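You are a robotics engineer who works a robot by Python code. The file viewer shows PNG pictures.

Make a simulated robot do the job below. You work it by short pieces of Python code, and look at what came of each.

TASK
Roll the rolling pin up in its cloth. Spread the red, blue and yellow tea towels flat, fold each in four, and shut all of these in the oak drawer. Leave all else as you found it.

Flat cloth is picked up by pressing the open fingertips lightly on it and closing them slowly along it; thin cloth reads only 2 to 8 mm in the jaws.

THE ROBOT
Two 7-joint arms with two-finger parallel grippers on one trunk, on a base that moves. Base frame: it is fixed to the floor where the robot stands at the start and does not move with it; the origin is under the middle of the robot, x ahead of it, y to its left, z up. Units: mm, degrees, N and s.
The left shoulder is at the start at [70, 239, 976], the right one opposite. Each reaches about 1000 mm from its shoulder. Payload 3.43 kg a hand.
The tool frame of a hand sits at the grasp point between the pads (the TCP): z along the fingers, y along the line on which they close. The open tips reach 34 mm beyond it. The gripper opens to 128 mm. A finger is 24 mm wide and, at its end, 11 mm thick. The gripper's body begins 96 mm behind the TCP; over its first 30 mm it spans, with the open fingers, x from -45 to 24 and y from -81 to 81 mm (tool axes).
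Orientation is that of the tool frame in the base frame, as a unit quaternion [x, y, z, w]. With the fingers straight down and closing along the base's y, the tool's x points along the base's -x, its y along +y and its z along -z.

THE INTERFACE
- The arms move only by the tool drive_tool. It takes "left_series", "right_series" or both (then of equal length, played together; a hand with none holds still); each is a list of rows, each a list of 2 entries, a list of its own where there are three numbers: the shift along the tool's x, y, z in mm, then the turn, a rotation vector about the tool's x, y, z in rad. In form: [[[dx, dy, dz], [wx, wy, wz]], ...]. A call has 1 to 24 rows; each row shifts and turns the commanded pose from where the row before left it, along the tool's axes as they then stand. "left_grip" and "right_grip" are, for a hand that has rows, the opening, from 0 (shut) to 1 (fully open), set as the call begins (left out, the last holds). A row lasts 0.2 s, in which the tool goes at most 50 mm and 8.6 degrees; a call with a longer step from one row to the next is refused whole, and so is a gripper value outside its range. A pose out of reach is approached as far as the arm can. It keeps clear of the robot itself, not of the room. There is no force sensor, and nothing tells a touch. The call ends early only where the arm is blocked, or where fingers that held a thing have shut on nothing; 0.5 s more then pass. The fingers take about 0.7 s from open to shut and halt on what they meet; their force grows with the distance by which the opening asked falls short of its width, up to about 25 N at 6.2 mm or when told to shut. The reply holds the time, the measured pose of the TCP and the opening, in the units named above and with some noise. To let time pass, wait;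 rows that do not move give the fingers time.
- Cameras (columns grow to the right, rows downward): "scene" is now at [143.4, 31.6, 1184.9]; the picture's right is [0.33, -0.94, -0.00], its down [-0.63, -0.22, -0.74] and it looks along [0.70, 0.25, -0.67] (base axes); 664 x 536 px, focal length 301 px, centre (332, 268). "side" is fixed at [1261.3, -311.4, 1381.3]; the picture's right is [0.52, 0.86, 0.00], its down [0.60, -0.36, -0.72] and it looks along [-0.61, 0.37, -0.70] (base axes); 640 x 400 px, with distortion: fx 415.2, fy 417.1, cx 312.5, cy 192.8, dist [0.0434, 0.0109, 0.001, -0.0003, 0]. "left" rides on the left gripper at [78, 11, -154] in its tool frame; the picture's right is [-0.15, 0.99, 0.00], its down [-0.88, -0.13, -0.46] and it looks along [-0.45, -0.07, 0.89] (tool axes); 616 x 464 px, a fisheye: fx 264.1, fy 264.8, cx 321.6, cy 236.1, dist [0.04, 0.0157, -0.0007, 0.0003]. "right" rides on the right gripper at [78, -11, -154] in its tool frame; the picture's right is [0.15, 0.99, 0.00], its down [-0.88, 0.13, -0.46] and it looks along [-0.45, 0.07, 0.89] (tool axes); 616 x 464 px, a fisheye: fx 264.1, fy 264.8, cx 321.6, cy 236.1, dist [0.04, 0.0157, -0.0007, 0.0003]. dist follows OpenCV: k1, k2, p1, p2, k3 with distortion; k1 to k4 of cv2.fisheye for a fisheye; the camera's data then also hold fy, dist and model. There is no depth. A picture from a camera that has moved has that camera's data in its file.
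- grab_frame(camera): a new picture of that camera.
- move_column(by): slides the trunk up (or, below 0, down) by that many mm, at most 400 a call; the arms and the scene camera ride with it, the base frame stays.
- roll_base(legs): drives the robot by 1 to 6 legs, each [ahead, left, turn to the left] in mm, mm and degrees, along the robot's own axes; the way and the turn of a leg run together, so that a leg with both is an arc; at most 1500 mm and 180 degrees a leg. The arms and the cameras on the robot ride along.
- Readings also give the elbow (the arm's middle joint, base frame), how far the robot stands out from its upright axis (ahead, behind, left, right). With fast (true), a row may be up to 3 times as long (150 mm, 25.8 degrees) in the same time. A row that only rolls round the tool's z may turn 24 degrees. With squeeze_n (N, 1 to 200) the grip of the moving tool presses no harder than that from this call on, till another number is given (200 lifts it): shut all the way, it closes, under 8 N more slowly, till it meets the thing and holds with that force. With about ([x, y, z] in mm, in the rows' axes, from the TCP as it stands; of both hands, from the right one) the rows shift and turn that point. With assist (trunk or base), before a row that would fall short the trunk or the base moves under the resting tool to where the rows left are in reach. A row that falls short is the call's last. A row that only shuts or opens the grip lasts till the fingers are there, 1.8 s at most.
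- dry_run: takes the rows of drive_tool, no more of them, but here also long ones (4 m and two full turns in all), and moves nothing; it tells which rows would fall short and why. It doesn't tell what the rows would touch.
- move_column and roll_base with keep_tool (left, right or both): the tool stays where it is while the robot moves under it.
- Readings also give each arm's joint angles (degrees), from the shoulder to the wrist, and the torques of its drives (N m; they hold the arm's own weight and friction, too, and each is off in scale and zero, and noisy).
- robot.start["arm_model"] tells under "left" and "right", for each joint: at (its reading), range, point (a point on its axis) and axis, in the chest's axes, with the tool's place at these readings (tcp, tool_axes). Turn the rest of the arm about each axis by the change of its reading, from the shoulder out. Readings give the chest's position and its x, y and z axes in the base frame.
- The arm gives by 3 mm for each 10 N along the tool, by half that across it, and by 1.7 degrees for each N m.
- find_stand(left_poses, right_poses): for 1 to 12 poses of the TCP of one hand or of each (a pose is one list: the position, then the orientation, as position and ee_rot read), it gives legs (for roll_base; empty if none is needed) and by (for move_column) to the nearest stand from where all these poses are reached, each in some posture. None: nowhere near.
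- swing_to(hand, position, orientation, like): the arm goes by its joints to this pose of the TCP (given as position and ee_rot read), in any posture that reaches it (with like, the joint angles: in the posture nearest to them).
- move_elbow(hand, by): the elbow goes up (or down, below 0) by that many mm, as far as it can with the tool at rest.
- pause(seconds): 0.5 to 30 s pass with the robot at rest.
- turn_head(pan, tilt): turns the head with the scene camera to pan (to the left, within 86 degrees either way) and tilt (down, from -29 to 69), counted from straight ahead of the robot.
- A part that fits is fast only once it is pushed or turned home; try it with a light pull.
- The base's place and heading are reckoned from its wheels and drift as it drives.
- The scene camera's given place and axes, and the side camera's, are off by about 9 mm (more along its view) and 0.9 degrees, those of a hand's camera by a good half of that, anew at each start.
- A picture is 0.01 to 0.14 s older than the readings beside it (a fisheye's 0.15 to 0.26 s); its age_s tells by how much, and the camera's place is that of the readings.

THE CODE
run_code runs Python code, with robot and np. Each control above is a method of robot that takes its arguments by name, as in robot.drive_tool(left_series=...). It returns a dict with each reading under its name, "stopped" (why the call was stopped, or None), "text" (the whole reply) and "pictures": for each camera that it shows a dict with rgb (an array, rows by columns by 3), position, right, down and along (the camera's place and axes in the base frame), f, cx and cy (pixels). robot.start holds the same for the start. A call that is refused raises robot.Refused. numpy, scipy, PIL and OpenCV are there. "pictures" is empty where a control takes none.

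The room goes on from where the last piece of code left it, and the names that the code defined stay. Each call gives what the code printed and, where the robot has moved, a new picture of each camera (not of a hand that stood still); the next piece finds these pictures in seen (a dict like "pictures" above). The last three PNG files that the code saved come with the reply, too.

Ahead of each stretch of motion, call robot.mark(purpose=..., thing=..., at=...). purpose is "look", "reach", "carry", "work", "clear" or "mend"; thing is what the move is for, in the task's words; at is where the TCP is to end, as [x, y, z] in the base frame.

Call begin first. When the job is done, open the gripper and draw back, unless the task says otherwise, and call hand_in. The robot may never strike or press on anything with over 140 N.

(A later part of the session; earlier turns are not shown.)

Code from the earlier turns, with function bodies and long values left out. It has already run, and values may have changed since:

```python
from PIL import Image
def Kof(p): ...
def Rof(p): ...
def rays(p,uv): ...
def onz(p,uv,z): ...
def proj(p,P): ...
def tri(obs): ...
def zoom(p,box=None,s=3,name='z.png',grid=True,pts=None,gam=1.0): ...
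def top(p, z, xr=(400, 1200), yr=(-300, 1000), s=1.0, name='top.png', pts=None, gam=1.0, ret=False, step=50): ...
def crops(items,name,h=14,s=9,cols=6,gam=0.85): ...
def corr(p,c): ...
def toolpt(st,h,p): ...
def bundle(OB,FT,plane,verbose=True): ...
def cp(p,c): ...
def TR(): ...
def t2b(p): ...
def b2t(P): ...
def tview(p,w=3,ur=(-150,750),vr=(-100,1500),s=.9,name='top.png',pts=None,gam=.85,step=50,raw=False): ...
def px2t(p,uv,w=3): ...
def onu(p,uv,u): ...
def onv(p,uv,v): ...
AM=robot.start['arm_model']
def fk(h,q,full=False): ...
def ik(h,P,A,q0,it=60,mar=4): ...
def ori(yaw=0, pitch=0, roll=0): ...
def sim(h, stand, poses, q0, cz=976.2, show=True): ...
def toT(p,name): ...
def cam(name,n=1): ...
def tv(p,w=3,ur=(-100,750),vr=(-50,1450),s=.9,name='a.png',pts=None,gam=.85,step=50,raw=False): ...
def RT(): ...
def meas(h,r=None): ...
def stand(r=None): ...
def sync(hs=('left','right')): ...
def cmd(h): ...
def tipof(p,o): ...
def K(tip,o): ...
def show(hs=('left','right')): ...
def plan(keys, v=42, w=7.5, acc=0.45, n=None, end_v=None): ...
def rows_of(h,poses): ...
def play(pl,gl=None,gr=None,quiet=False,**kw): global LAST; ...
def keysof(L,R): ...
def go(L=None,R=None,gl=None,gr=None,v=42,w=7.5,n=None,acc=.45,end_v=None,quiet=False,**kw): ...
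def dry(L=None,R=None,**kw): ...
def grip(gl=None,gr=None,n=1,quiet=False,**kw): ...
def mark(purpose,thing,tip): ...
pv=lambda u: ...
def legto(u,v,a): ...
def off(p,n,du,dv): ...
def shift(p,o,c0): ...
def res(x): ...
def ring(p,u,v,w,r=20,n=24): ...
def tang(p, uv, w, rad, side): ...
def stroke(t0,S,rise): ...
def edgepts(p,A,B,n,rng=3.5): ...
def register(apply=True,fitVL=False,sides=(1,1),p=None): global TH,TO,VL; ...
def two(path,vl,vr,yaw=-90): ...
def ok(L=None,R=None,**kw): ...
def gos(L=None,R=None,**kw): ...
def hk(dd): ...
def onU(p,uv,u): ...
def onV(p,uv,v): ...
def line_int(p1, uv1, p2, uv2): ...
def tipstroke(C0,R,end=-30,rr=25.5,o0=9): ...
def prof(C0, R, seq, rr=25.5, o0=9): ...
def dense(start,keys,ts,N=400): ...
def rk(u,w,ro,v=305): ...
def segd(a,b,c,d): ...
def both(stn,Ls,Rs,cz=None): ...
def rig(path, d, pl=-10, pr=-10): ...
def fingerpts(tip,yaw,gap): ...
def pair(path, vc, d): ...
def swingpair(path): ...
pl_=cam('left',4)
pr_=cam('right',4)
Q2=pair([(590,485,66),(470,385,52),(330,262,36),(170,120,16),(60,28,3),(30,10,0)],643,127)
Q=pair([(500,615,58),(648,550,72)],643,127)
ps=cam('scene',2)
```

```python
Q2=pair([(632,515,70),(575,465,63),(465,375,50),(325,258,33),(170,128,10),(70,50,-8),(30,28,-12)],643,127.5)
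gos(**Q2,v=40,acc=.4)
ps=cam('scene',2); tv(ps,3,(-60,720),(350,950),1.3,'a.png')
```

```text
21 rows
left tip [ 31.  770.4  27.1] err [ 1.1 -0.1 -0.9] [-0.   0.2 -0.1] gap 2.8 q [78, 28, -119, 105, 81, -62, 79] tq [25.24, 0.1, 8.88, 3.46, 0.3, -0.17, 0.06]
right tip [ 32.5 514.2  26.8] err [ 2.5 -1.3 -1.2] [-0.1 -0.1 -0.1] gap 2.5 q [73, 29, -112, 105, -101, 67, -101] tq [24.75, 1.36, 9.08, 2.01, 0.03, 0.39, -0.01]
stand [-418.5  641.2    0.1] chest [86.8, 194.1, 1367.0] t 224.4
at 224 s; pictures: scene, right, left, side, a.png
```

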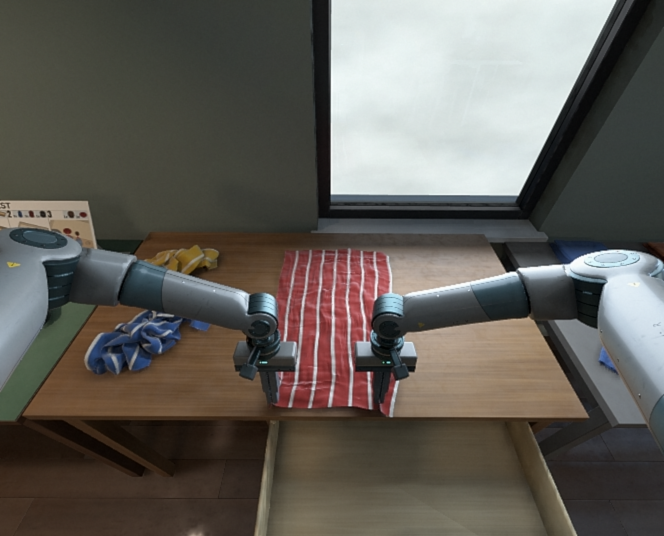

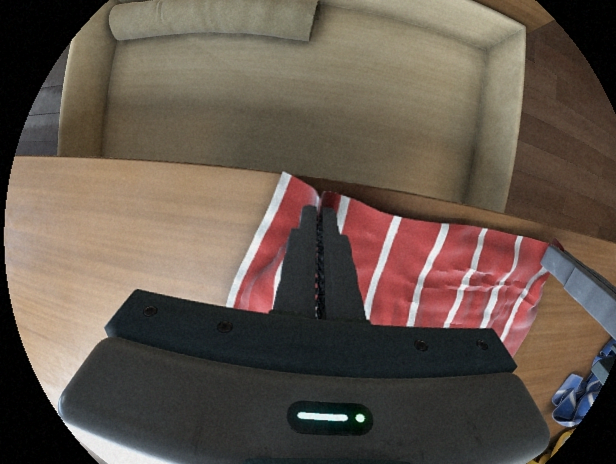

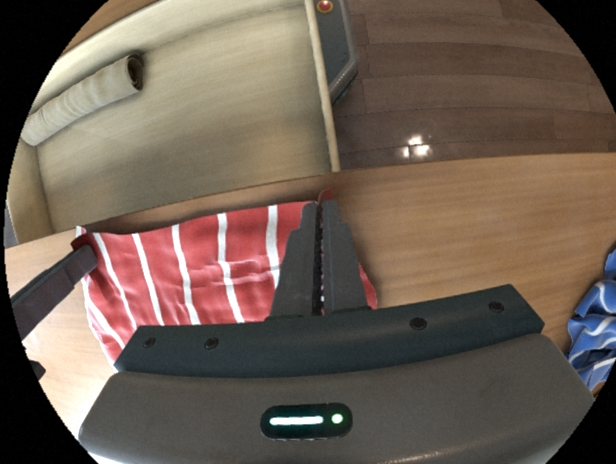

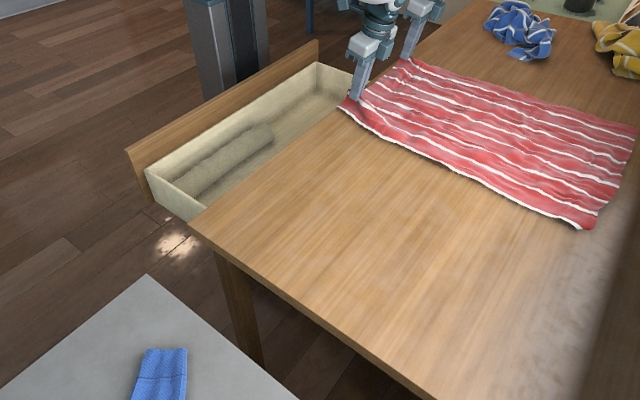

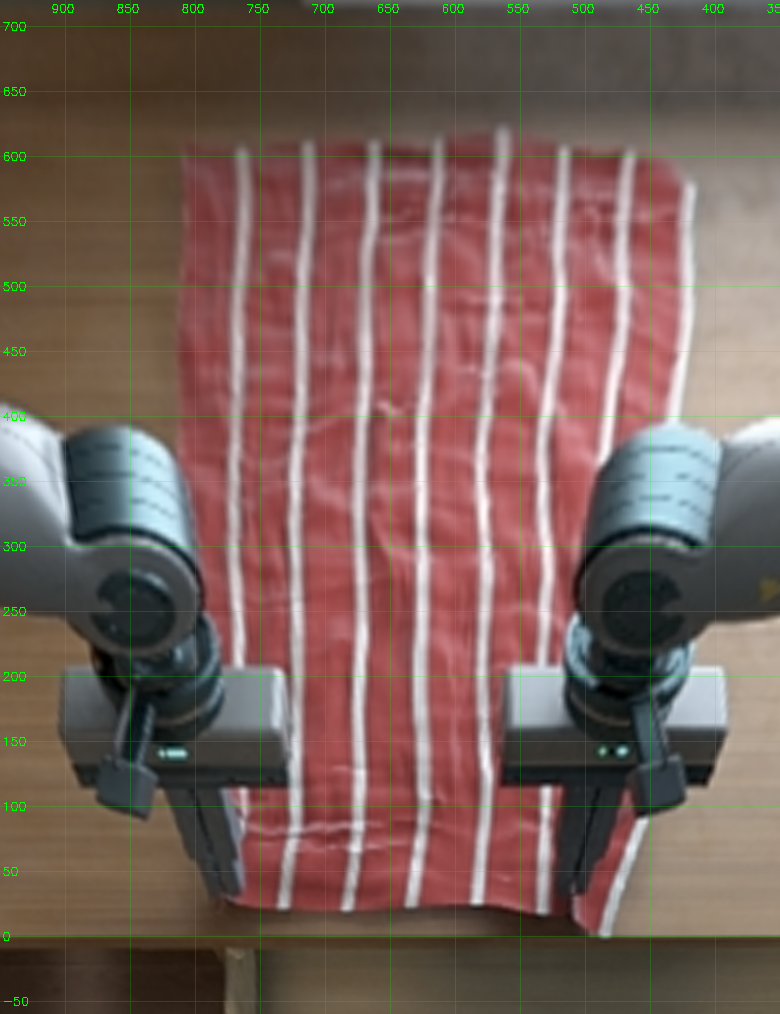

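```python
gos(**pair([(29,12,-6),(30,2.0,0)],643,127.5),v=20)
mark('clear','red tea towel',(60,815,60))
go(**pair([(30,2.0,0)],643,152),gl=50,gr=50,n=3,squeeze_n=200)
gos(**pair([(32,30,0),(70,70,0)],643,156))
ps=cam('scene',2); pl_=cam('left',2); pr_=cam('right',2)
a=tv(pl_,2,(-30,170),(640,880),2.8,None); b=tv(pr_,2,(-30,170),(400,640),2.8,None)
Image.fromarray(np.hstack([a,b])).save('a.png')
```

```text
3 rows
left tip [ 30.1 770.2   3.6] err [ 0.2 -0.4  1.6] [ 0.2  0.2 -0.1] gap 2.8 q [75, 28, -122, 112, 60, -61, 96] tq [22.13, -0.95, 6.63, 3.24, -0.19, 0.2, 0.1]
right tip [ 31.5 514.2   3.5] err [ 1.5 -1.2  1.5] [-0.2  0.   0.3] gap 2.5 q [71, 29, -116, 111, -121, 65, -88] tq [20.83, 1.59, 7.12, 1.63, -0.7, 0.05, 0.03]
stand [-418.5  641.1    0.1] chest [84.9, 193.4, 1367.7] t 225.6
3 rows
left tip [ 30.9 792.6   3.5] err [ 0.9 -2.2  1.5] [-0.4 -0.  -0.1] gap 49.6 q [76, 31, -123, 113, 59, -60, 94] tq [20.67, 2.82, 5.03, 2.8, -0.07, -0.95, 0.13]
right tip [ 32.6 492.7   3.3] err [2.5 1.7 1.3] [ 0.1 -0.1  0.2] gap 49.0 q [72, 32, -117, 112, -122, 64, -89] tq [19.73, 5.12, 4.78, 1.47, -0.29, 1.49, -0.06]
stand [-418.5  641.2    0.1] chest [85.2, 193.6, 1367.5] t 226.7
4 rows
left tip [ 70.7 799.   69.6] err [ 0.8  0.1 -0.4] [-0.2  0.2 -0.1] gap 50.1 q [84, 33, -120, 114, 69, -62, 87] tq [24.81, -1.06, 8.36, 3.56, 0.02, -0.16, 0.19]
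right tip [ 72.  485.7  69.3] err [ 2.1 -1.2 -0.7] [-0.1  0.1  0.2] gap 49.8 q [79, 34, -114, 113, -112, 67, -95] tq [24.63, 2.03, 9.13, 1.72, -0.2, 0.24, -0.1]
stand [-418.5  641.1    0.1] chest [86.5, 193.9, 1367.2] t 228.1
at 228 s; pictures: scene, right, left, side, a.png
```

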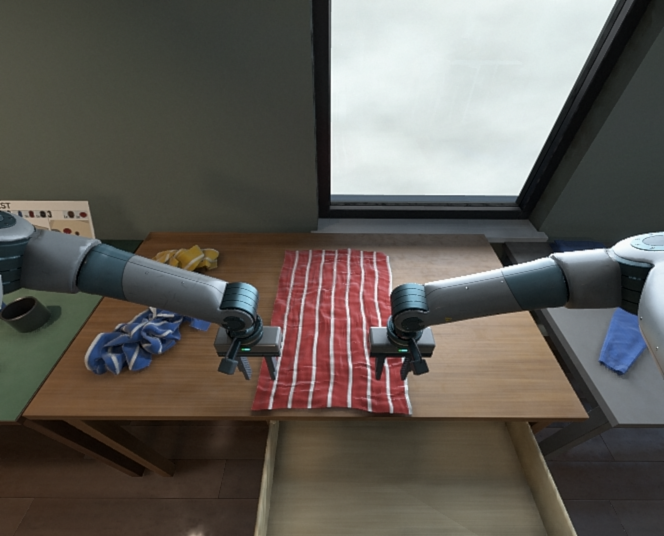

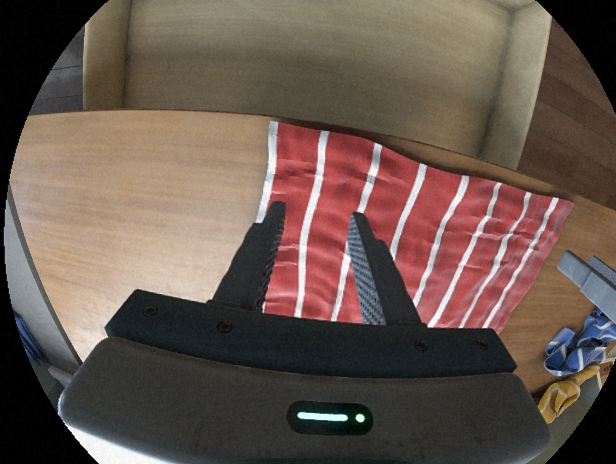

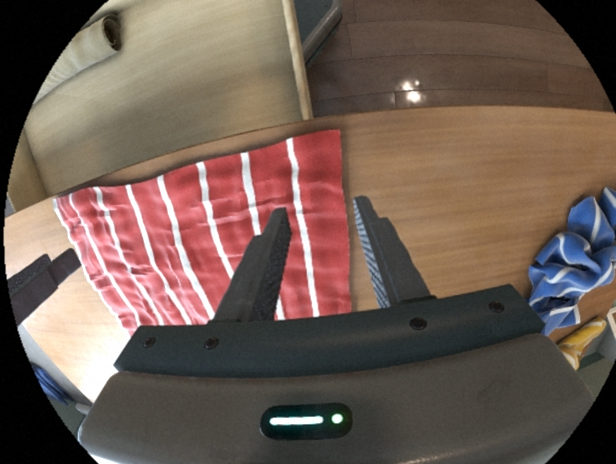

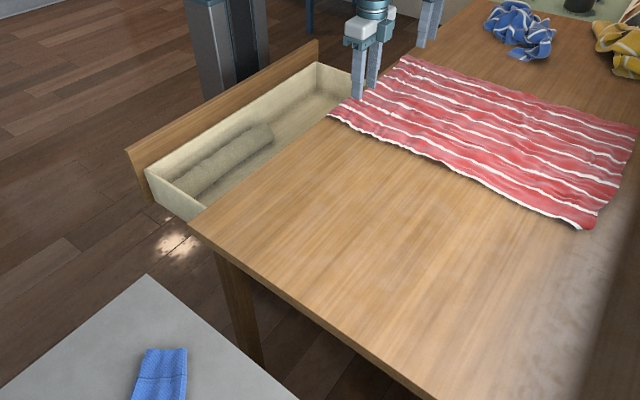

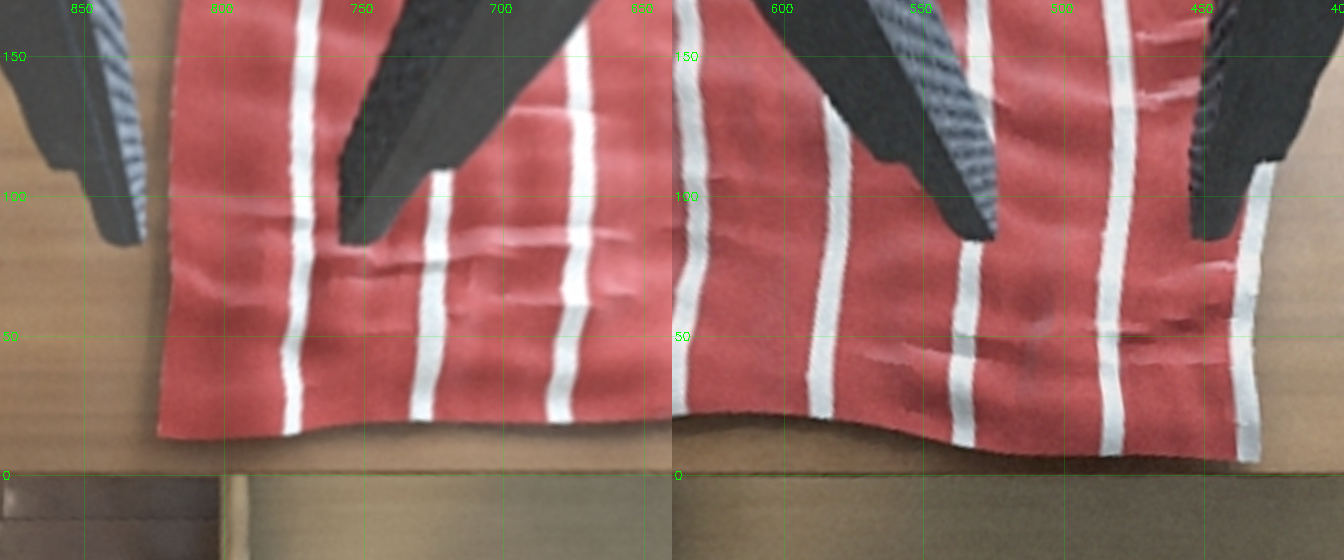

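```python
ps=cam('scene',4); pd=cam('side',4)
tv(ps,3,(-30,680),(370,870),1.5,'a.png'); tv(pd,3,(-30,680),(370,870),1.5,'b.png'); zoom(pd,(520,150,640,250),8,'c.png')
```

```text
at 228 s; pictures: a.png, b.png, c.png
```

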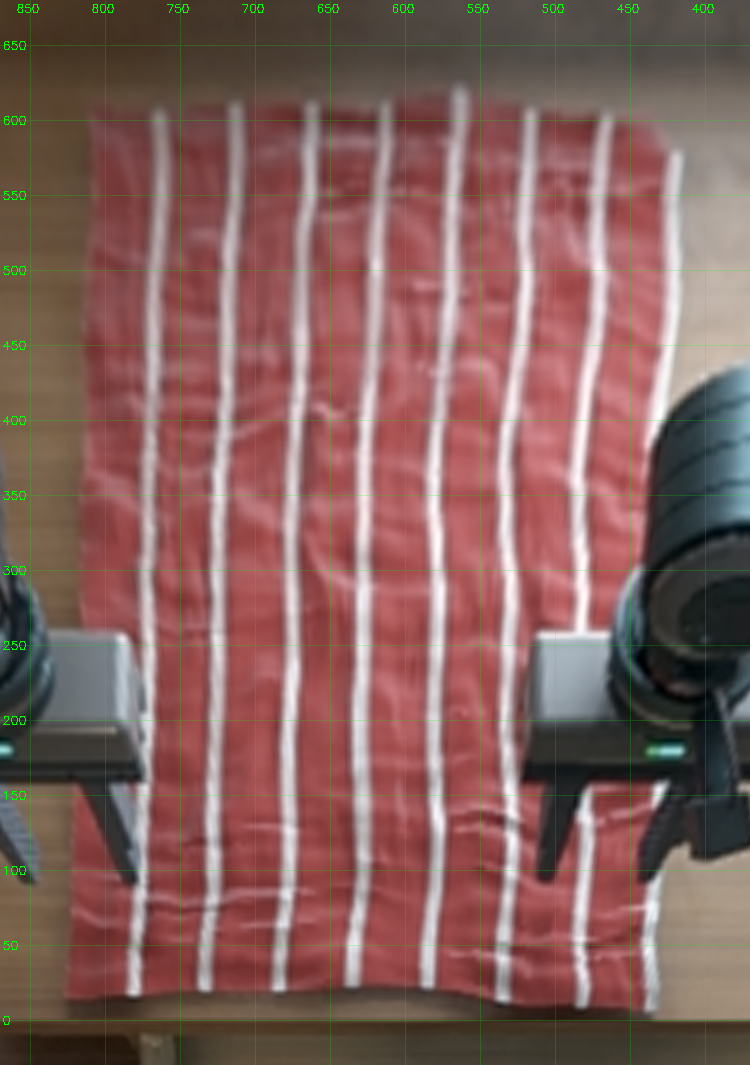

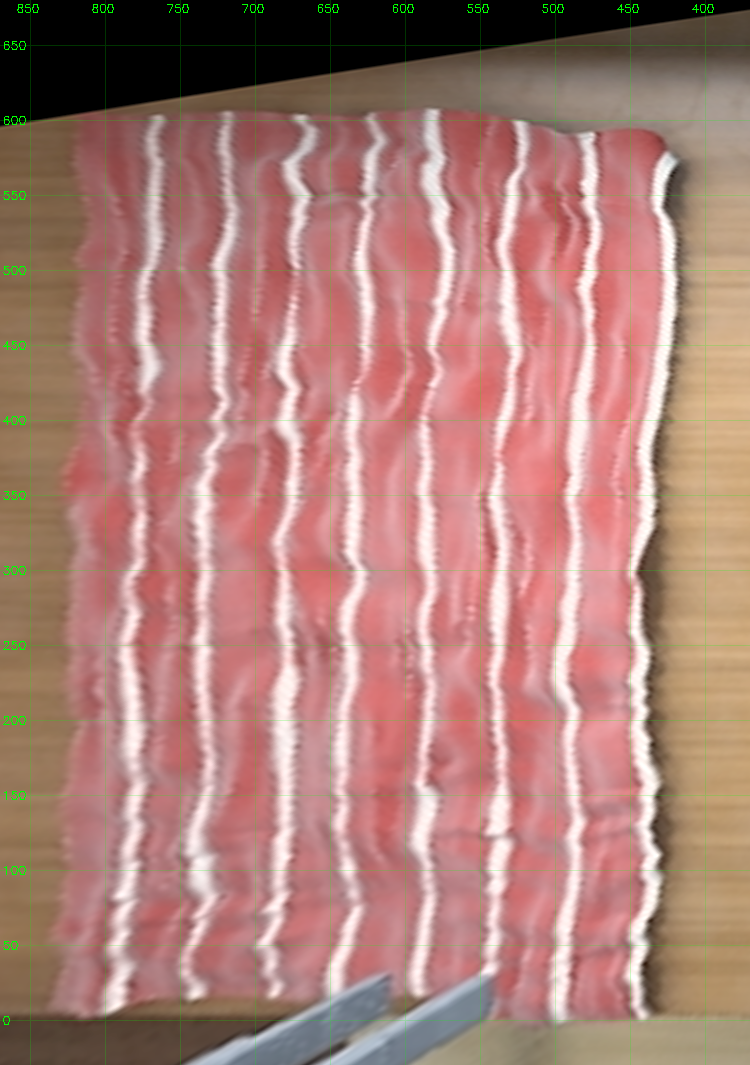

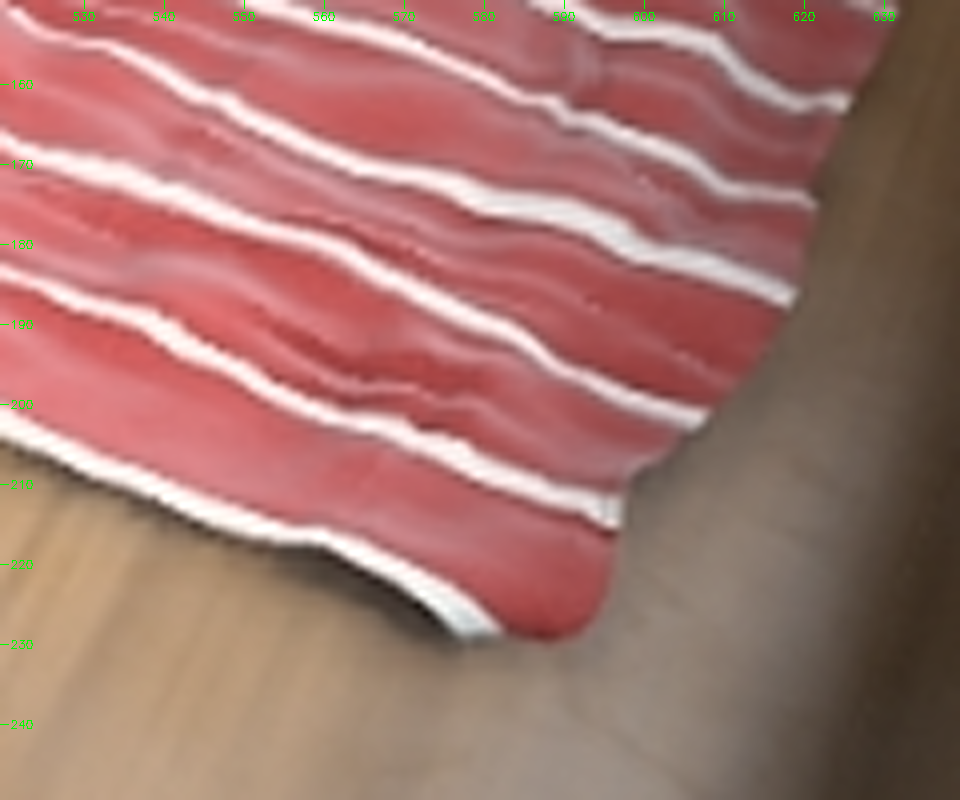

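```python
print(AM['left']['range'],AM['right']['range'])
def fold1(um,vm,d,vt,uo):
    return rig([(um,vm,0,-90,0),(um,vm,200,-90,0),(um-30,vm-40,315,-115,0),(uo+d+30,vt+40,318,-160,5),(uo+d,vt,305,-180,10),(uo+d,vt+150,150,-180,22),(uo+d,vt+290,16,-180,33)],d,0,0)
for cz in(1367,1270,1170):
    print('cz',cz)
    F=fold1(306,626,169,430,-8); both(stand(),F['L'],F['R'],cz)
    print(' edge')
    Z=two([(-60,60,45),(-4,0,65),(100,250,55),(120,390,50),(-200,300,30),(-205,183,25),(-20,5,25),(-110,-40,10),(-205,-165,0)],766,516); both(stand(),Z['L'],Z['R'],cz)
```

```text
[[-66.0, 170.0], [-23.0, 147.0], [-147.0, 147.0], [2.0, 144.0], [-164.0, 164.0], [-115.0, 115.0], [-172.0, 172.0]] [[-66.0, 170.0], [-23.0, 147.0], [-147.0, 147.0], [2.0, 144.0], [-164.0, 164.0], [-115.0, 115.0], [-172.0, 172.0]]
cz 1367
L [  72.   13. -108.   49.   91.  -62.  -52.] 0 R [ 68.  18. -97.  50. -98.  67. -54.] 0 dist 338
L [  87.   22. -102.   69.   93.  -77.  -43.] 0 R [ 83.  26. -94.  71. -93.  82. -45.] 0 dist 338
L [ 94.  12. -97.  55.  97. -87. -73.] 0 R [ 93.  39. -92.  98. -88.  90.  -5.] 0 dist 338
L [  90.  -17.  -79.   19.   83.  -89. -124.] 0 R [ 97.  48. -96. 133. -89.  91.  64.] 0 dist 261
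L [  88.  -17.  -78.   24.   84.  -85. -138.] 54 R [  98.   42. -100.  138.  -88.   93.   95.] 0 dist 238
L [  71.    4.  -76.   48.   85.  -72. -142.] 0 R [  84.    8. -112.  115.  -98.   93.  110.] 0 dist 203
L [  57.   11.  -59.   32.   88.  -68. -168.] 0 R [  67.  -19. -120.   71. -100.   96.   99.] 0 dist 130
 edge
L [  40.   31. -117.  137.  -19. -110.   18.] 0 R [  68.    2. -143.  138. -160.  111.   70.] 43 dist 204
L [  28.   31. -111.  114.  -46.  -97.   19.] 0 R [  63.   -7. -143.  119. -160.  111.   81.] 120 dist 138
L [   8.   12.  -37.  140.  -19. -100.  -59.] 37 R [  96.   15. -139.  140. -160.  104.   54.] 36 dist 233
L [  26.  -19.  -13.  140.  -33. -111. -107.] 65 R [ 110.   29. -114.  140. -136.   94.   33.] 58 dist 235
L [ -49.  -12.  -72.  140.  -74. -101. -103.] 216 R [ 118.  -16. -109.  140. -108.   92.  107.] 252 dist 254
L [ -45.   -1.  -43.  140.  -42. -103.  -85.] 186 R [  79.  -15. -143.  140. -139.  111.  100.] 154 dist 121
L [-18.  -4. -18. 128. -15. -88. -78.] 0 R [  58.   30. -119.  128. -160.   87.   25.] 19 dist 250
L [-22.  -2. -19. 127. -12. -97. -76.] 0 R [  52.   31. -118.  127. -156.   82.   23.] 0 dist 250
L [-27.   1. -20. 110.  -8. -84. -71.] 0 R [  38.   28. -119.  110. -157.   69.   19.] 0 dist 250
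cz 1270
L [  81.   19. -108.   62.   93.  -67.  -46.] 0 R [ 76.  23. -97.  63. -96.  73. -48.] 0 dist 338
L [  96.   23. -102.   72.   98.  -83.  -42.] 0 R [ 91.  27. -93.  73. -88.  88. -44.] 0 dist 338
L [101.  11. -96.  51. 101. -94. -75.] 0 R [103.  38. -92.  96. -79.  95.  -7.] 0 dist 338
L [  97.  -17.  -78.   20.   85.  -95. -123.] 7 R [112.  48. -97. 130. -74.  93.  61.] 0 dist 265
L [  95.  -13.  -79.   32.   91.  -91. -131.] 57 R [ 115.   42. -101.  135.  -72.   91.   91.] 0 dist 255
L [  79.    7.  -78.   55.   90.  -76. -136.] 0 R [  99.    7. -112.  120.  -84.   88.  110.] 0 dist 220
L [  64.   21.  -71.   52.   96.  -68. -159.] 0 R [  81.  -19. -118.   83.  -88.   96.  104.] 0 dist 148
 edge
L [-17.  17. -46. 140. -33. -94. -54.] 84 R [  79.   -1. -143.  140. -160.  111.   75.] 82 dist 182
L [-21.  22. -45. 130. -53. -60. -30.] 0 R [  71.  -10. -143.  136. -160.  111.   83.] 142 dist 127
L [  13.  -13.  -22.  140.  -26. -111.  -92.] 73 R [ 108.   21. -127.  140. -149.  101.   48.] 85 dist 202
L [  54.  -19.   -5.  140.  -71. -111. -143.] 212 R [ 122.   33. -105.  140. -118.   90.   26.] 39 dist 264
L [ -62.  -19. -114.  140. -113.  -89. -111.] 220 R [135.   9. -74. 140. -70.  77.  75.] 232 dist 239
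L [ -47.  -19.  -63.  140.  -69. -107. -110.] 203 R [ 112.  -10. -115.  140. -115.   93.  102.] 254 dist 220
L [  -9.   -1.  -24.  140.  -15. -109.  -75.] 5 R [  66.   31. -116.  140. -154.   96.   27.] 6 dist 248
L [ -18.   -9.  -18.  140.  -18. -111.  -85.] 13 R [  57.   32. -112.  140. -147.   93.   24.] 2 dist 249
L [-30.  -4. -17. 126. -12. -98. -79.] 0 R [  43.   31. -117.  127. -154.   81.   21.] 0 dist 250
cz 1170
L [  89.   22. -107.   69.   96.  -74.  -43.] 0 R [ 85.  26. -97.  71. -91.  79. -45.] 0 dist 338
L [ 103.   22. -100.   70.  103.  -90.  -44.] 0 R [100.  26. -94.  71. -82.  94. -45.] 0 dist 338
L [ 108.    7.  -96.   40.  105. -102.  -81.] 0 R [113.  35. -94.  89. -71. 100. -10.] 0 dist 338
L [ 106.  -13.  -84.   26.   98. -100. -119.] 33 R [127.  46. -99. 123. -62.  96.  55.] 0 dist 275
L [ 106.  -19.  -81.   14.   97.  -98. -143.] 80 R [ 130.   41. -103.  128.  -59.   94.   82.] 0 dist 230
L [  87.    7.  -78.   56.   96.  -82. -133.] 0 R [ 115.    7. -111.  121.  -69.   84.  104.] 0 dist 228
L [  71.   25.  -73.   62.   99.  -72. -150.] 0 R [  95.  -19. -116.   90.  -75.   95.  105.] 0 dist 166
 edge
L [  97.   -5. -142.  140.   36. -111.   86.] 144 R [ 101.  -10. -143.  140. -142.  111.   93.] 153 dist 98
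L [-14.  22. -50. 140. -47. -76. -43.] 46 R [  83.  -17. -143.  140. -152.  111.   94.] 141 dist 120
L [  33.  -19.  -13.  140.  -40. -111. -116.] 103 R [ 121.   28. -114.  140. -130.   95.   40.] 92 dist 228
L [  78.  -19.    1.  140. -101. -111. -158.] 288 R [ 136.   35. -101.  138. -102.   84.   15.] 0 dist 248
L [ 123.  -19.   13.  140. -160.  -95. -168.] 260 R [139.  17. -58. 140. -48.  83.  58.] 146 dist 261
L [ -62.  -19. -107.  140. -108.  -94. -116.] 217 R [130.  13. -79. 140. -75.  76.  72.] 237 dist 281
L [  -3.  -19.  -15.  140.  -32. -111. -106.] 66 R [  86.   27. -118.  140. -138.   95.   39.] 75 dist 224
L [ -12.  -19.  -13.  140.  -38. -111. -114.] 94 R [  76.   28. -116.  140. -132.   93.   38.] 81 dist 231
L [ -29.  -11.  -18.  140.  -20. -111.  -88.] 16 R [  48.   31. -113.  140. -146.   94.   26.] 12 dist 245
at 228 s; pictures: none, as the robot has not moved
```

```python
def rigp(path,d):
    L=[];R=[]
    for u,v,w,yaw,ro,pl,pr in path:
        k=rig([(u,v,w,yaw,ro)],d,pl,pr); L+=k['L'];R+=k['R']
    return dict(L=L,R=R)
def fold1(um,vm,d,vt,uo):
    return rigp([(um,vm,0,-90,0,0,0),(um,vm,190,-90,0,0,0),(um-25,vm-60,312,-115,15,0,0),(uo+d+25,vt+50,318,-160,35,12,0),(uo+d,vt,300,-180,42,15,0),(uo+d,vt+150,148,-180,36,10,0),(uo+d,vt+288,16,-180,28,0,0)],d)
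for stn,cz,vt in[(stand(),1270,330),(stand(),1220,330),((-430,641,-25),1270,400),((-430,641,-25),1367,400)]:
    print(stn,'cz',cz,vt)
    F=fold1(306,626,169,vt,-8); both(stn,F['L'],F['R'],cz)
```

```text
[-418.5  641.1    0.1] cz 1270 330
L [  81.   19. -108.   62.   93.  -67.  -46.] 0 R [ 76.  23. -97.  63. -96.  73. -48.] 0 dist 338
L [  95.   23. -102.   72.   98.  -82.  -42.] 0 R [ 91.  27. -94.  73. -88.  87. -44.] 0 dist 338
L [101.  20. -95.  72.  94. -79. -62.] 0 R [104.  41. -94. 108. -93.  92.   2.] 0 dist 338
L [  91.   -8.  -75.   33.  107.  -75. -125.] 0 R [ 115.   42. -106.  140.  -87.  110.   73.] 0 dist 323
L [  83.  -12.  -66.   38.  108.  -82. -140.] 101 R [ 117.   32. -117.  136.  -77.  108.   96.] 0 dist 246
L [  80.  -16.  -56.    6.   90.  -82. -167.] 5 R [ 100.   10. -120.  123.  -84.   95.  110.] 0 dist 124
L [ 166.  -19.  -51.    6.   81.  -84. -168.] 1128 R [  85.   -4. -121.  103.  -93.   88.  110.] 0 dist 614
[-418.5  641.1    0.1] cz 1220 330
L [  85.   20. -108.   66.   94.  -71.  -44.] 0 R [ 80.  25. -97.  68. -94.  76. -46.] 0 dist 338
L [  99.   23. -101.   71.  100.  -86.  -43.] 0 R [ 95.  27. -94.  73. -85.  90. -44.] 0 dist 338
L [105.  19. -94.  69.  97. -83. -64.] 0 R [110.  40. -95. 106. -88.  94.  -0.] 0 dist 338
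L [  95.  -10.  -74.   29.  108.  -79. -126.] 0 R [ 123.   42. -107.  137.  -81.  110.   68.] 0 dist 315
L [  88.   -2.  -61.   56.  109.  -83. -135.] 148 R [ 125.   32. -117.  135.  -71.  108.   91.] 0 dist 237
L [  81.  -13.  -58.   16.   92.  -85. -159.] 1 R [ 108.   10. -119.  125.  -77.   93.  107.] 0 dist 139
L [  66.   10.  -65.   54.   82.  -74. -145.] 0 R [  92.   -5. -120.  107.  -86.   86.  110.] 0 dist 185
(-430, 641, -25) cz 1270 400
L [  86.   55. -117.   86.   90.  -60.  -34.] 0 R [  70.  -19.  -93.    6.  -91.   74. -109.] 92 dist 413
L [ 101.   61. -108.   94.   95.  -81.  -33.] 0 R [ 89. -19. -90.   9. -91.  89. -80.] 92 dist 429
L [ 107.   57. -100.   95.   91.  -82.  -52.] 0 R [ 104.  -19.  -89.    6.  -92.   91. -168.] 171 dist 396
L [  92.   44.  -85.   79.  110.  -66. -107.] 0 R [ 166.   36.   27.    6.   -6.  111. -168.] 1086 dist 1060
L [  86.   27.  -76.   54.  118.  -76. -137.] 0 R [ 166.  -19.  -42.    6.  -57.  111. -168.] 762 dist 642
L [  72.   44.  -76.   71.  110.  -69. -140.] 0 R [ 166.   11.  -34.    6.  -61.  111. -168.] 1028 dist 995
L [  61.   56.  -78.   79.   99.  -55. -141.] 0 R [ 138.  -19.  -78.    6.  -94.   38. -168.] 1076 dist 769
(-430, 641, -25) cz 1367 400
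L [  76.   50. -118.   76.   90.  -51.  -36.] 0 R [  62.  -19.  -96.    6.  -88.   69. -104.] 116 dist 393
L [  92.   59. -111.   92.   91.  -71.  -33.] 0 R [ 81. -17. -92.  23. -95.  82. -74.] 33 dist 366
L [  99.   58. -103.   97.   85.  -73.  -50.] 0 R [  92.    7.  -93.   84. -102.   84.  -12.] 0 dist 338
L [  85.   45.  -87.   80.  108.  -58. -110.] 0 R [ 100.    4. -105.  116. -101.  105.   66.] 0 dist 345
L [  78.   27.  -76.   53.  117.  -71. -143.] 0 R [ 102.   -5. -113.  109.  -88.  106.   86.] 0 dist 281
L [  65.   41.  -76.   64.  110.  -64. -148.] 0 R [  82.  -19. -116.   90.  -98.  103.   90.] 24 dist 268
L [  52.   50.  -76.   68.  100.  -50. -151.] 0 R [  55.  -19. -113.   65. -120.  103.   80.] 148 dist 308
at 228 s; pictures: none, as the robot has not moved
```

```python
def lay1(d,vt,uo):
    return rigp([(215,vt+190,315,-125,0,0,0),(uo+d+15,vt+50,316,-165,12,0,0),(uo+d,vt,300,-180,20,0,0),(uo+d,vt+150,148,-180,26,0,0),(uo+d,vt+288,16,-180,33,0,0)],d)
for hd,cz,vt in[(-22,1270,130),(-22,1270,180),(-28,1270,100),(-28,1320,100),(-28,1367,100)]:
    print(hd,'cz',cz,vt)
    F=lay1(169,vt,-8); both((-418,641,hd),F['L'],F['R'],cz)
```

```text
-22 cz 1270 130
L [103.  15. -98.  60. 104. -92. -59.] 0 R [104.  35. -97.  85. -78.  93. -27.] 0 dist 338
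L [  98.   -4.  -89.   38.   99.  -84. -101.] 75 R [ 112.   48. -103.  110.  -86.   93.   23.] 0 dist 304
L [  94.  -13.  -85.   25.  101.  -80. -122.] 106 R [ 113.   46. -108.  115.  -90.   97.   43.] 0 dist 268
L [  81.    3.  -84.   40.   95.  -65. -125.] 0 R [  98.   24. -114.  121. -101.   93.   75.] 0 dist 271
L [  67.   24.  -82.   62.   93.  -51. -129.] 0 R [  83.   -1. -121.  105. -106.   96.   91.] 0 dist 278
-22 cz 1270 180
L [104.  22. -99.  68. 104. -91. -57.] 0 R [104.  32. -96.  89. -78.  92. -21.] 0 dist 338
L [  95.   -6.  -78.   32.   85.  -88. -108.] 26 R [ 112.   44. -103.  114.  -84.   93.   31.] 0 dist 301
L [ 88.  25. -86. 108.  92. -69. -77.] 335 R [ 114.   41. -108.  118.  -88.   96.   51.] 0 dist 240
L [  80.   12.  -84.   53.   93.  -65. -120.] 0 R [  99.   17. -115.  120.  -97.   92.   81.] 0 dist 285
L [  65.   31.  -81.   68.   93.  -52. -130.] 0 R [  84.   -8. -122.  101. -102.   94.   93.] 0 dist 276
-28 cz 1270 100
L [104.  20. -99.  63. 104. -92. -55.] 0 R [103.  28. -97.  76. -78.  93. -35.] 0 dist 338
L [ 94.  16. -85.  74.  91. -84. -79.] 159 R [ 110.   42. -103.  103.  -86.   91.   16.] 0 dist 296
L [ 93.  15. -89.  74.  99. -74. -84.] 219 R [ 112.   40. -108.  107.  -91.   94.   37.] 0 dist 268
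L [  82.    9.  -85.   44.   95.  -64. -121.] 0 R [  98.   20. -114.  116. -102.   91.   68.] 0 dist 285
L [  67.   30.  -83.   66.   92.  -49. -124.] 0 R [  83.   -4. -121.  103. -108.   95.   85.] 0 dist 292
-28 cz 1320 100
L [ 100.   21. -101.   65.  102.  -88.  -54.] 0 R [ 99.  28. -97.  78. -82.  90. -34.] 0 dist 338
L [  93.  -14.  -85.    7.   92.  -84. -116.] 42 R [ 105.   42. -103.  104.  -91.   89.   18.] 0 dist 291
L [ 86.  28. -89. 107.  94. -68. -75.] 373 R [ 106.   40. -107.  109.  -96.   92.   39.] 0 dist 272
L [  77.    8.  -84.   40.   93.  -61. -124.] 0 R [  92.   20. -114.  114. -108.   92.   68.] 0 dist 278
L [  62.   27.  -81.   59.   92.  -47. -130.] 0 R [  76.   -3. -121.   98. -114.   95.   82.] 0 dist 284
-28 cz 1367 100
L [  97.   21. -102.   66.  100.  -84.  -53.] 0 R [ 95.  29. -97.  79. -85.  87. -33.] 0 dist 338
L [  92.  -19.  -81.    6.   91.  -78. -145.] 91 R [  99.   43. -102.  105.  -96.   87.   19.] 0 dist 239
L [ 84.  29. -92. 109.  92. -61. -74.] 390 R [ 100.   41. -106.  109. -101.   91.   40.] 0 dist 266
L [  74.    5.  -85.   34.   95.  -58. -129.] 0 R [  85.   20. -114.  111. -114.   92.   68.] 0 dist 269
L [  59.   24.  -81.   51.   95.  -44. -137.] 0 R [  70.   -3. -121.   92. -120.   95.   80.] 0 dist 275
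at 228 s; pictures: none, as the robot has not moved
```

```python
def fold1(um,vm,d,vt,uo):
    return rigp([(um,vm,0,-90,0,0,0),(um,vm,190,-90,0,0,0),(um-25,vm-60,312,-115,10,-5,-3),(uo+d+25,vt+70,316,-160,25,-18,-10),(uo+d,vt,298,-180,30,-22,-12),(uo+d,vt+150,148,-180,30,-14,-10),(uo+d,vt+286,16,-180,30,-3,-3)],d)
for stn,cz,vt in[(stand(),1270,330),(stand(),1220,330),(stand(),1270,300)]:
    print(stn,'cz',cz,vt)
    F=fold1(306,626,169,vt,-8); both(stn,F['L'],F['R'],cz)
```

```text
[-418.5  641.1    0.1] cz 1270 330
L [  81.   19. -108.   62.   93.  -67.  -46.] 0 R [ 76.  23. -97.  63. -96.  73. -48.] 0 dist 338
L [  95.   23. -102.   72.   98.  -82.  -42.] 0 R [ 91.  27. -94.  73. -88.  87. -44.] 0 dist 338
L [102.  15. -97.  67.  94. -85. -63.] 0 R [103.  43. -92. 105. -89.  90.  -3.] 0 dist 328
L [ 99.  -2. -93.  66.  81. -66. -84.] 0 R [ 122.   49. -110.  140.  -91.   97.   69.] 26 dist 272
L [  93.  -14.  -88.   51.   82.  -57. -106.] 0 R [ 123.   41. -117.  140.  -87.   99.   96.] 35 dist 218
L [  81.    5.  -90.   67.   83.  -53. -115.] 0 R [ 102.   11. -121.  133.  -95.   92.  118.] 0 dist 263
L [  69.   13.  -84.   54.   97.  -58. -147.] 0 R [  85.   -6. -122.  104.  -94.   90.  112.] 0 dist 208
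[-418.5  641.1    0.1] cz 1220 330
L [  85.   20. -108.   66.   94.  -71.  -44.] 0 R [ 80.  25. -97.  68. -94.  76. -46.] 0 dist 338
L [  99.   23. -101.   71.  100.  -86.  -43.] 0 R [ 95.  27. -94.  73. -85.  90. -44.] 0 dist 338
L [106.  14. -96.  63.  97. -88. -65.] 0 R [109.  42. -93. 103. -84.  93.  -4.] 0 dist 328
L [103.  -3. -91.  63.  85. -69. -87.] 0 R [ 129.   49. -107.  140.  -83.   98.   65.] 10 dist 286
L [  97.  -15.  -87.   49.   86.  -60. -108.] 0 R [ 131.   41. -115.  140.  -79.  100.   90.] 23 dist 229
L [  84.    6.  -88.   68.   86.  -56. -114.] 0 R [ 110.   11. -119.  135.  -88.   90.  115.] 0 dist 266
L [  73.   15.  -84.   59.   97.  -60. -142.] 0 R [  92.   -6. -121.  108.  -88.   88.  112.] 0 dist 216
[-418.5  641.1    0.1] cz 1270 300
L [  81.   19. -108.   62.   93.  -67.  -46.] 0 R [ 76.  23. -97.  63. -96.  73. -48.] 0 dist 338
L [  95.   23. -102.   72.   98.  -82.  -42.] 0 R [ 91.  27. -94.  73. -88.  87. -44.] 0 dist 338
L [102.  15. -97.  67.  94. -85. -63.] 0 R [103.  43. -92. 105. -89.  90.  -3.] 0 dist 328
L [ 99.  -7. -93.  60.  82. -66. -85.] 0 R [ 121.   55. -109.  140.  -93.   99.   64.] 27 dist 272
L [  91.  -19.  -82.   43.   77.  -60. -110.] 10 R [ 123.   47. -117.  140.  -89.  101.   91.] 38 dist 217
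L [  78.    1.  -84.   62.   79.  -56. -116.] 0 R [ 101.   16. -121.  136.  -97.   94.  116.] 0 dist 261
L [  67.    9.  -80.   51.   92.  -60. -145.] 0 R [  84.   -2. -122.  108.  -97.   91.  112.] 0 dist 208
at 228 s; pictures: none, as the robot has not moved
```

```python
def fold1(um,vm,d,vt,uo):
    return rigp([(um,vm,0,-90,0,0,0),(um,vm,190,-90,0,0,0),(um-15,vm-50,312,-115,10,-5,0),(uo+d+45,vt+80,316,-158,25,-15,2),(uo+d+5,vt,298,-180,30,-17,3),(uo+d,vt+150,148,-180,30,-10,0),(uo+d,vt+286,16,-180,30,-2,-2)],d)
for stn,cz,vt in[(stand(),1270,350),(stand(),1220,350),(stand(),1170,350)]:
    print(stn,'cz',cz,vt)
    F=fold1(306,626,169,vt,-8); both(stn,F['L'],F['R'],cz)
```

```text
[-418.5  641.1    0.1] cz 1270 350
L [  81.   19. -108.   62.   93.  -67.  -46.] 0 R [ 76.  23. -97.  63. -96.  73. -48.] 0 dist 338
L [  95.   23. -102.   72.   98.  -82.  -42.] 0 R [ 91.  27. -94.  73. -88.  87. -44.] 0 dist 338
L [102.  15. -97.  64.  94. -85. -66.] 0 R [104.  39. -94. 102. -88.  92.  -3.] 0 dist 315
L [ 98.   1. -92.  64.  84. -67. -89.] 0 R [ 114.   41. -103.  132.  -83.  104.   65.] 0 dist 254
L [  93.  -13.  -86.   47.   88.  -61. -115.] 0 R [ 116.   38. -111.  133.  -74.  104.   90.] 0 dist 198
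L [  80.    7.  -87.   64.   88.  -57. -123.] 0 R [ 100.   12. -117.  124.  -85.   92.  109.] 0 dist 227
L [  68.   14.  -83.   53.   97.  -60. -149.] 0 R [  84.   -8. -121.  101.  -93.   90.  110.] 0 dist 198
[-418.5  641.1    0.1] cz 1220 350
L [  85.   20. -108.   66.   94.  -71.  -44.] 0 R [ 80.  25. -97.  68. -94.  76. -46.] 0 dist 338
L [  99.   23. -101.   71.  100.  -86.  -43.] 0 R [ 95.  27. -94.  73. -85.  90. -44.] 0 dist 338
L [106.  14. -96.  61.  96. -88. -68.] 0 R [109.  38. -94.  99. -84.  95.  -4.] 0 dist 315
L [102.   0. -90.  61.  88. -70. -91.] 0 R [ 122.   41. -104.  129.  -77.  105.   62.] 0 dist 253
L [  97.  -14.  -84.   45.   91.  -64. -116.] 0 R [ 124.   38. -112.  131.  -68.  104.   86.] 0 dist 196
L [  83.    7.  -86.   66.   90.  -60. -121.] 0 R [ 108.   12. -116.  126.  -78.   90.  107.] 0 dist 230
L [  72.   16.  -82.   59.   97.  -63. -144.] 0 R [  92.   -9. -121.  105.  -86.   88.  111.] 0 dist 206
[-418.5  641.1    0.1] cz 1170 350
L [  89.   22. -107.   69.   96.  -74.  -43.] 0 R [ 85.  26. -97.  71. -91.  79. -45.] 0 dist 338
L [ 102.   23. -100.   70.  103.  -89.  -44.] 0 R [ 99.  26. -94.  71. -82.  93. -45.] 0 dist 338
L [109.  12. -96.  56.  99. -92. -71.] 0 R [114.  37. -95.  96. -80.  97.  -7.] 0 dist 315
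L [106.  -1. -89.  57.  91. -73. -94.] 0 R [ 129.   40. -105.  126.  -71.  105.   57.] 0 dist 251
L [ 101.  -15.  -82.   40.   94.  -67. -119.] 0 R [ 132.   38. -113.  128.  -63.  105.   81.] 0 dist 191
L [  87.    7.  -84.   66.   93.  -63. -120.] 0 R [ 116.   12. -116.  126.  -71.   89.  103.] 0 dist 232
L [  76.   18.  -82.   63.   98.  -65. -141.] 0 R [ 100.   -9. -120.  107.  -79.   86.  110.] 0 dist 212
at 228 s; pictures: none, as the robot has not moved
```

```python
for su,cz in[(-650,1220),(-700,1220),(-650,1120),(-700,1120)]:
    print(su,cz)
    Z=two([(-60,30,60),(-4,0,65),(100,250,55),(120,390,50),(-200,300,30),(-205,183,25),(-20,5,25),(-110,-40,10),(-205,-165,0)],560+125,560-125); both((su,560,0),Z['L'],Z['R'],cz)
```

```text
-650 1220
L [  79.   26. -129.  128.   -0.  -96.   35.] 0 R [  91.   14. -143.  129. -160.   96.   55.] 33 dist 238
L [  72.   27. -124.  116.   -8.  -89.   30.] 0 R [  88.   12. -143.  118. -160.   91.   56.] 33 dist 223
L [  99.   33. -105.  115.   36.  -75.    5.] 0 R [ 116.   25. -128.  115. -141.   63.   22.] 0 dist 250
L [111.  31. -98. 104.  60. -75. -11.] 0 R [ 127.   27. -120.  104. -113.   59.   -3.] 0 dist 250
L [121.  33. -98. 140.  85. -85.  24.] 46 R [122.  33. -98. 140. -95.  85.  24.] 46 dist 234
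L [ 105.   32. -106.  140.   68.  -86.   29.] 56 R [ 106.   32. -106.  140. -112.   86.   29.] 56 dist 230
L [  86.   30. -114.  111.   50.  -67.    5.] 0 R [  87.   30. -115.  111. -130.   67.    5.] 0 dist 250
L [  81.   31. -112.  113.   61.  -69.    1.] 0 R [  82.   31. -113.  113. -119.   68.    1.] 0 dist 250
L [  66.   30. -113.  109.   57.  -66.    0.] 0 R [  68.   29. -115.  109. -123.   65.    1.] 0 dist 250
-700 1220
L [  82.   26. -128.  121.    2.  -88.   34.] 0 R [  92.   17. -143.  122. -160.   87.   50.] 52 dist 249
L [  74.   27. -123.  109.   -6.  -81.   30.] 0 R [  88.   14. -143.  111. -160.   83.   52.] 54 dist 237
L [ 100.   30. -107.  105.   38.  -68.    2.] 0 R [ 114.   24. -127.  105. -139.   57.   17.] 0 dist 250
L [ 111.   28. -101.   94.   61.  -69.  -16.] 0 R [ 124.   24. -120.   94. -111.   56.   -9.] 0 dist 250
L [115.  35. -96. 140.  81. -87.  15.] 0 R [ 128.   32. -110.  140.  -98.   75.   17.] 0 dist 250
L [ 102.   34. -104.  140.   68.  -85.   19.] 3 R [ 103.   34. -104.  140. -112.   85.   19.] 3 dist 249
L [  84.   29. -109.  102.   53.  -66.   -4.] 0 R [  84.   29. -110.  102. -127.   65.   -4.] 0 dist 250
L [  79.   30. -107.  105.   64.  -69.   -8.] 0 R [  81.   30. -109.  105. -115.   68.   -8.] 0 dist 250
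L [  66.   29. -109.  101.   61.  -66.   -8.] 0 R [  68.   28. -111.  101. -118.   65.   -7.] 0 dist 250
-650 1120
L [ 100.   20. -137.  138.   15.  -96.   47.] 0 R [  97.   23. -133.  138. -160.   97.   42.] 25 dist 250
L [  90.   25. -130.  127.    4.  -92.   36.] 0 R [  99.   16. -143.  128. -160.   91.   51.] 46 dist 249
L [ 116.   31. -112.  114.   51.  -70.    5.] 0 R [ 125.   27. -124.  114. -128.   61.   12.] 0 dist 250
L [ 125.   29. -104.   97.   74.  -71.  -17.] 0 R [ 133.   26. -116.   97. -100.   62.  -15.] 0 dist 250
L [133.  35. -93. 138. 101. -85.  12.] 0 R [ 141.   34. -102.  138.  -78.   77.   11.] 0 dist 250
L [119.  34. -98. 140.  87. -84.  22.] 34 R [119.  34. -98. 140. -93.  84.  22.] 33 dist 239
L [  96.   32. -110.  116.   61.  -71.    2.] 0 R [  97.   32. -111.  116. -119.   71.    2.] 0 dist 250
L [  91.   33. -109.  120.   72.  -74.    0.] 0 R [  92.   33. -110.  119. -108.   73.    1.] 0 dist 250
L [  77.   32. -112.  120.   65.  -71.    4.] 0 R [  78.   32. -113.  120. -115.   70.    4.] 0 dist 250
-700 1120
L [  99.   24. -133.  131.   15.  -88.   39.] 0 R [  94.   28. -126.  131. -160.   90.   32.] 27 dist 250
L [  90.   26. -128.  119.    5.  -84.   33.] 0 R [  96.   21. -137.  120. -160.   84.   43.] 49 dist 249
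L [ 115.   29. -113.  104.   52.  -64.   -0.] 0 R [ 121.   26. -122.  104. -126.   58.    5.] 0 dist 250
L [ 123.   25. -105.   87.   75.  -67.  -24.] 0 R [ 128.   24. -114.   86. -100.   61.  -22.] 0 dist 250
L [131.  36. -96. 132.  97. -84.   6.] 0 R [ 136.   35. -103.  132.  -82.   78.    5.] 0 dist 250
L [ 119.   34. -103.  138.   85.  -81.   13.] 0 R [ 124.   33. -108.  138.  -94.   76.   14.] 0 dist 250
L [  96.   30. -110.  107.   64.  -68.   -5.] 0 R [  99.   29. -115.  107. -115.   65.   -4.] 0 dist 250
L [  92.   31. -108.  110.   75.  -72.   -7.] 0 R [  95.   30. -112.  110. -104.   69.   -7.] 0 dist 250
L [  78.   31. -111.  111.   70.  -69.   -4.] 0 R [  81.   30. -115.  111. -109.   67.   -3.] 0 dist 250
at 228 s; pictures: none, as the robot has not moved
```

```python
mark('reach','red tea towel (middle line)',(310,795,0))
gos(L=[K((200,797,140),ori(-45)),K((310,795,180),ori(-90))],R=[K((195,470,140),ori(-45)),K((302,457,180),ori(-90))],gl=54,gr=54)
LAST=robot.move_column(by=-147); sync(); show()
pl_=cam('left',2); pr_=cam('right',2); ps=cam('scene',2)
a=tv(pl_,3,(230,390),(720,880),3.6,None,pts=fingerpts((310,795,0),-90,54)); b=tv(pr_,3,(230,390),(390,550),3.6,None,pts=fingerpts((302,457,0),-90,54))
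Image.fromarray(np.hstack([a,b])).save('a.png'); tv(ps,3,(-30,680),(370,870),1.3,'b.png')
```

```text
14 rows
left tip [311.7 795.  178.1] err [ 1.8  0.1 -1.9] [-0.1  0.2 -0.1] gap 54.0 q [91, 21, -112, 69, 99, -70, -44] tq [32.19, -0.96, 8.87, -0.29, -0.04, 0.01, 0.06]
right tip [304.9 456.6 178.6] err [ 3.  -0.4 -1.4] [0.  0.2 0.1] gap 53.8 q [85, 26, -100, 72, -90, 77, -44] tq [31.15, 0.39, 9.51, -1.0, -0.19, 0.28, -0.04]
stand [-418.5  641.2    0.1] chest [88.0, 194.4, 1365.6] t 231.4
left tip [310.9 794.7  32.3] err [0. 0. 0.] [0. 0. 0.] gap 54.0 q [91, 21, -112, 69, 99, -70, -44] tq [31.45, -1.76, 8.99, -0.61, 0.07, -0.01, 0.11]
right tip [304.5 455.9  32.3] err [0. 0. 0.] [0. 0. 0.] gap 53.8 q [86, 26, -101, 72, -90, 76, -44] tq [30.38, -0.02, 9.58, -0.73, -0.09, 0.19, -0.01]
stand [-418.5  641.2    0.1] chest [87.0, 194.0, 1218.2] t 234.0
at 234 s; pictures: scene, right, left, side, a.png, b.png
```

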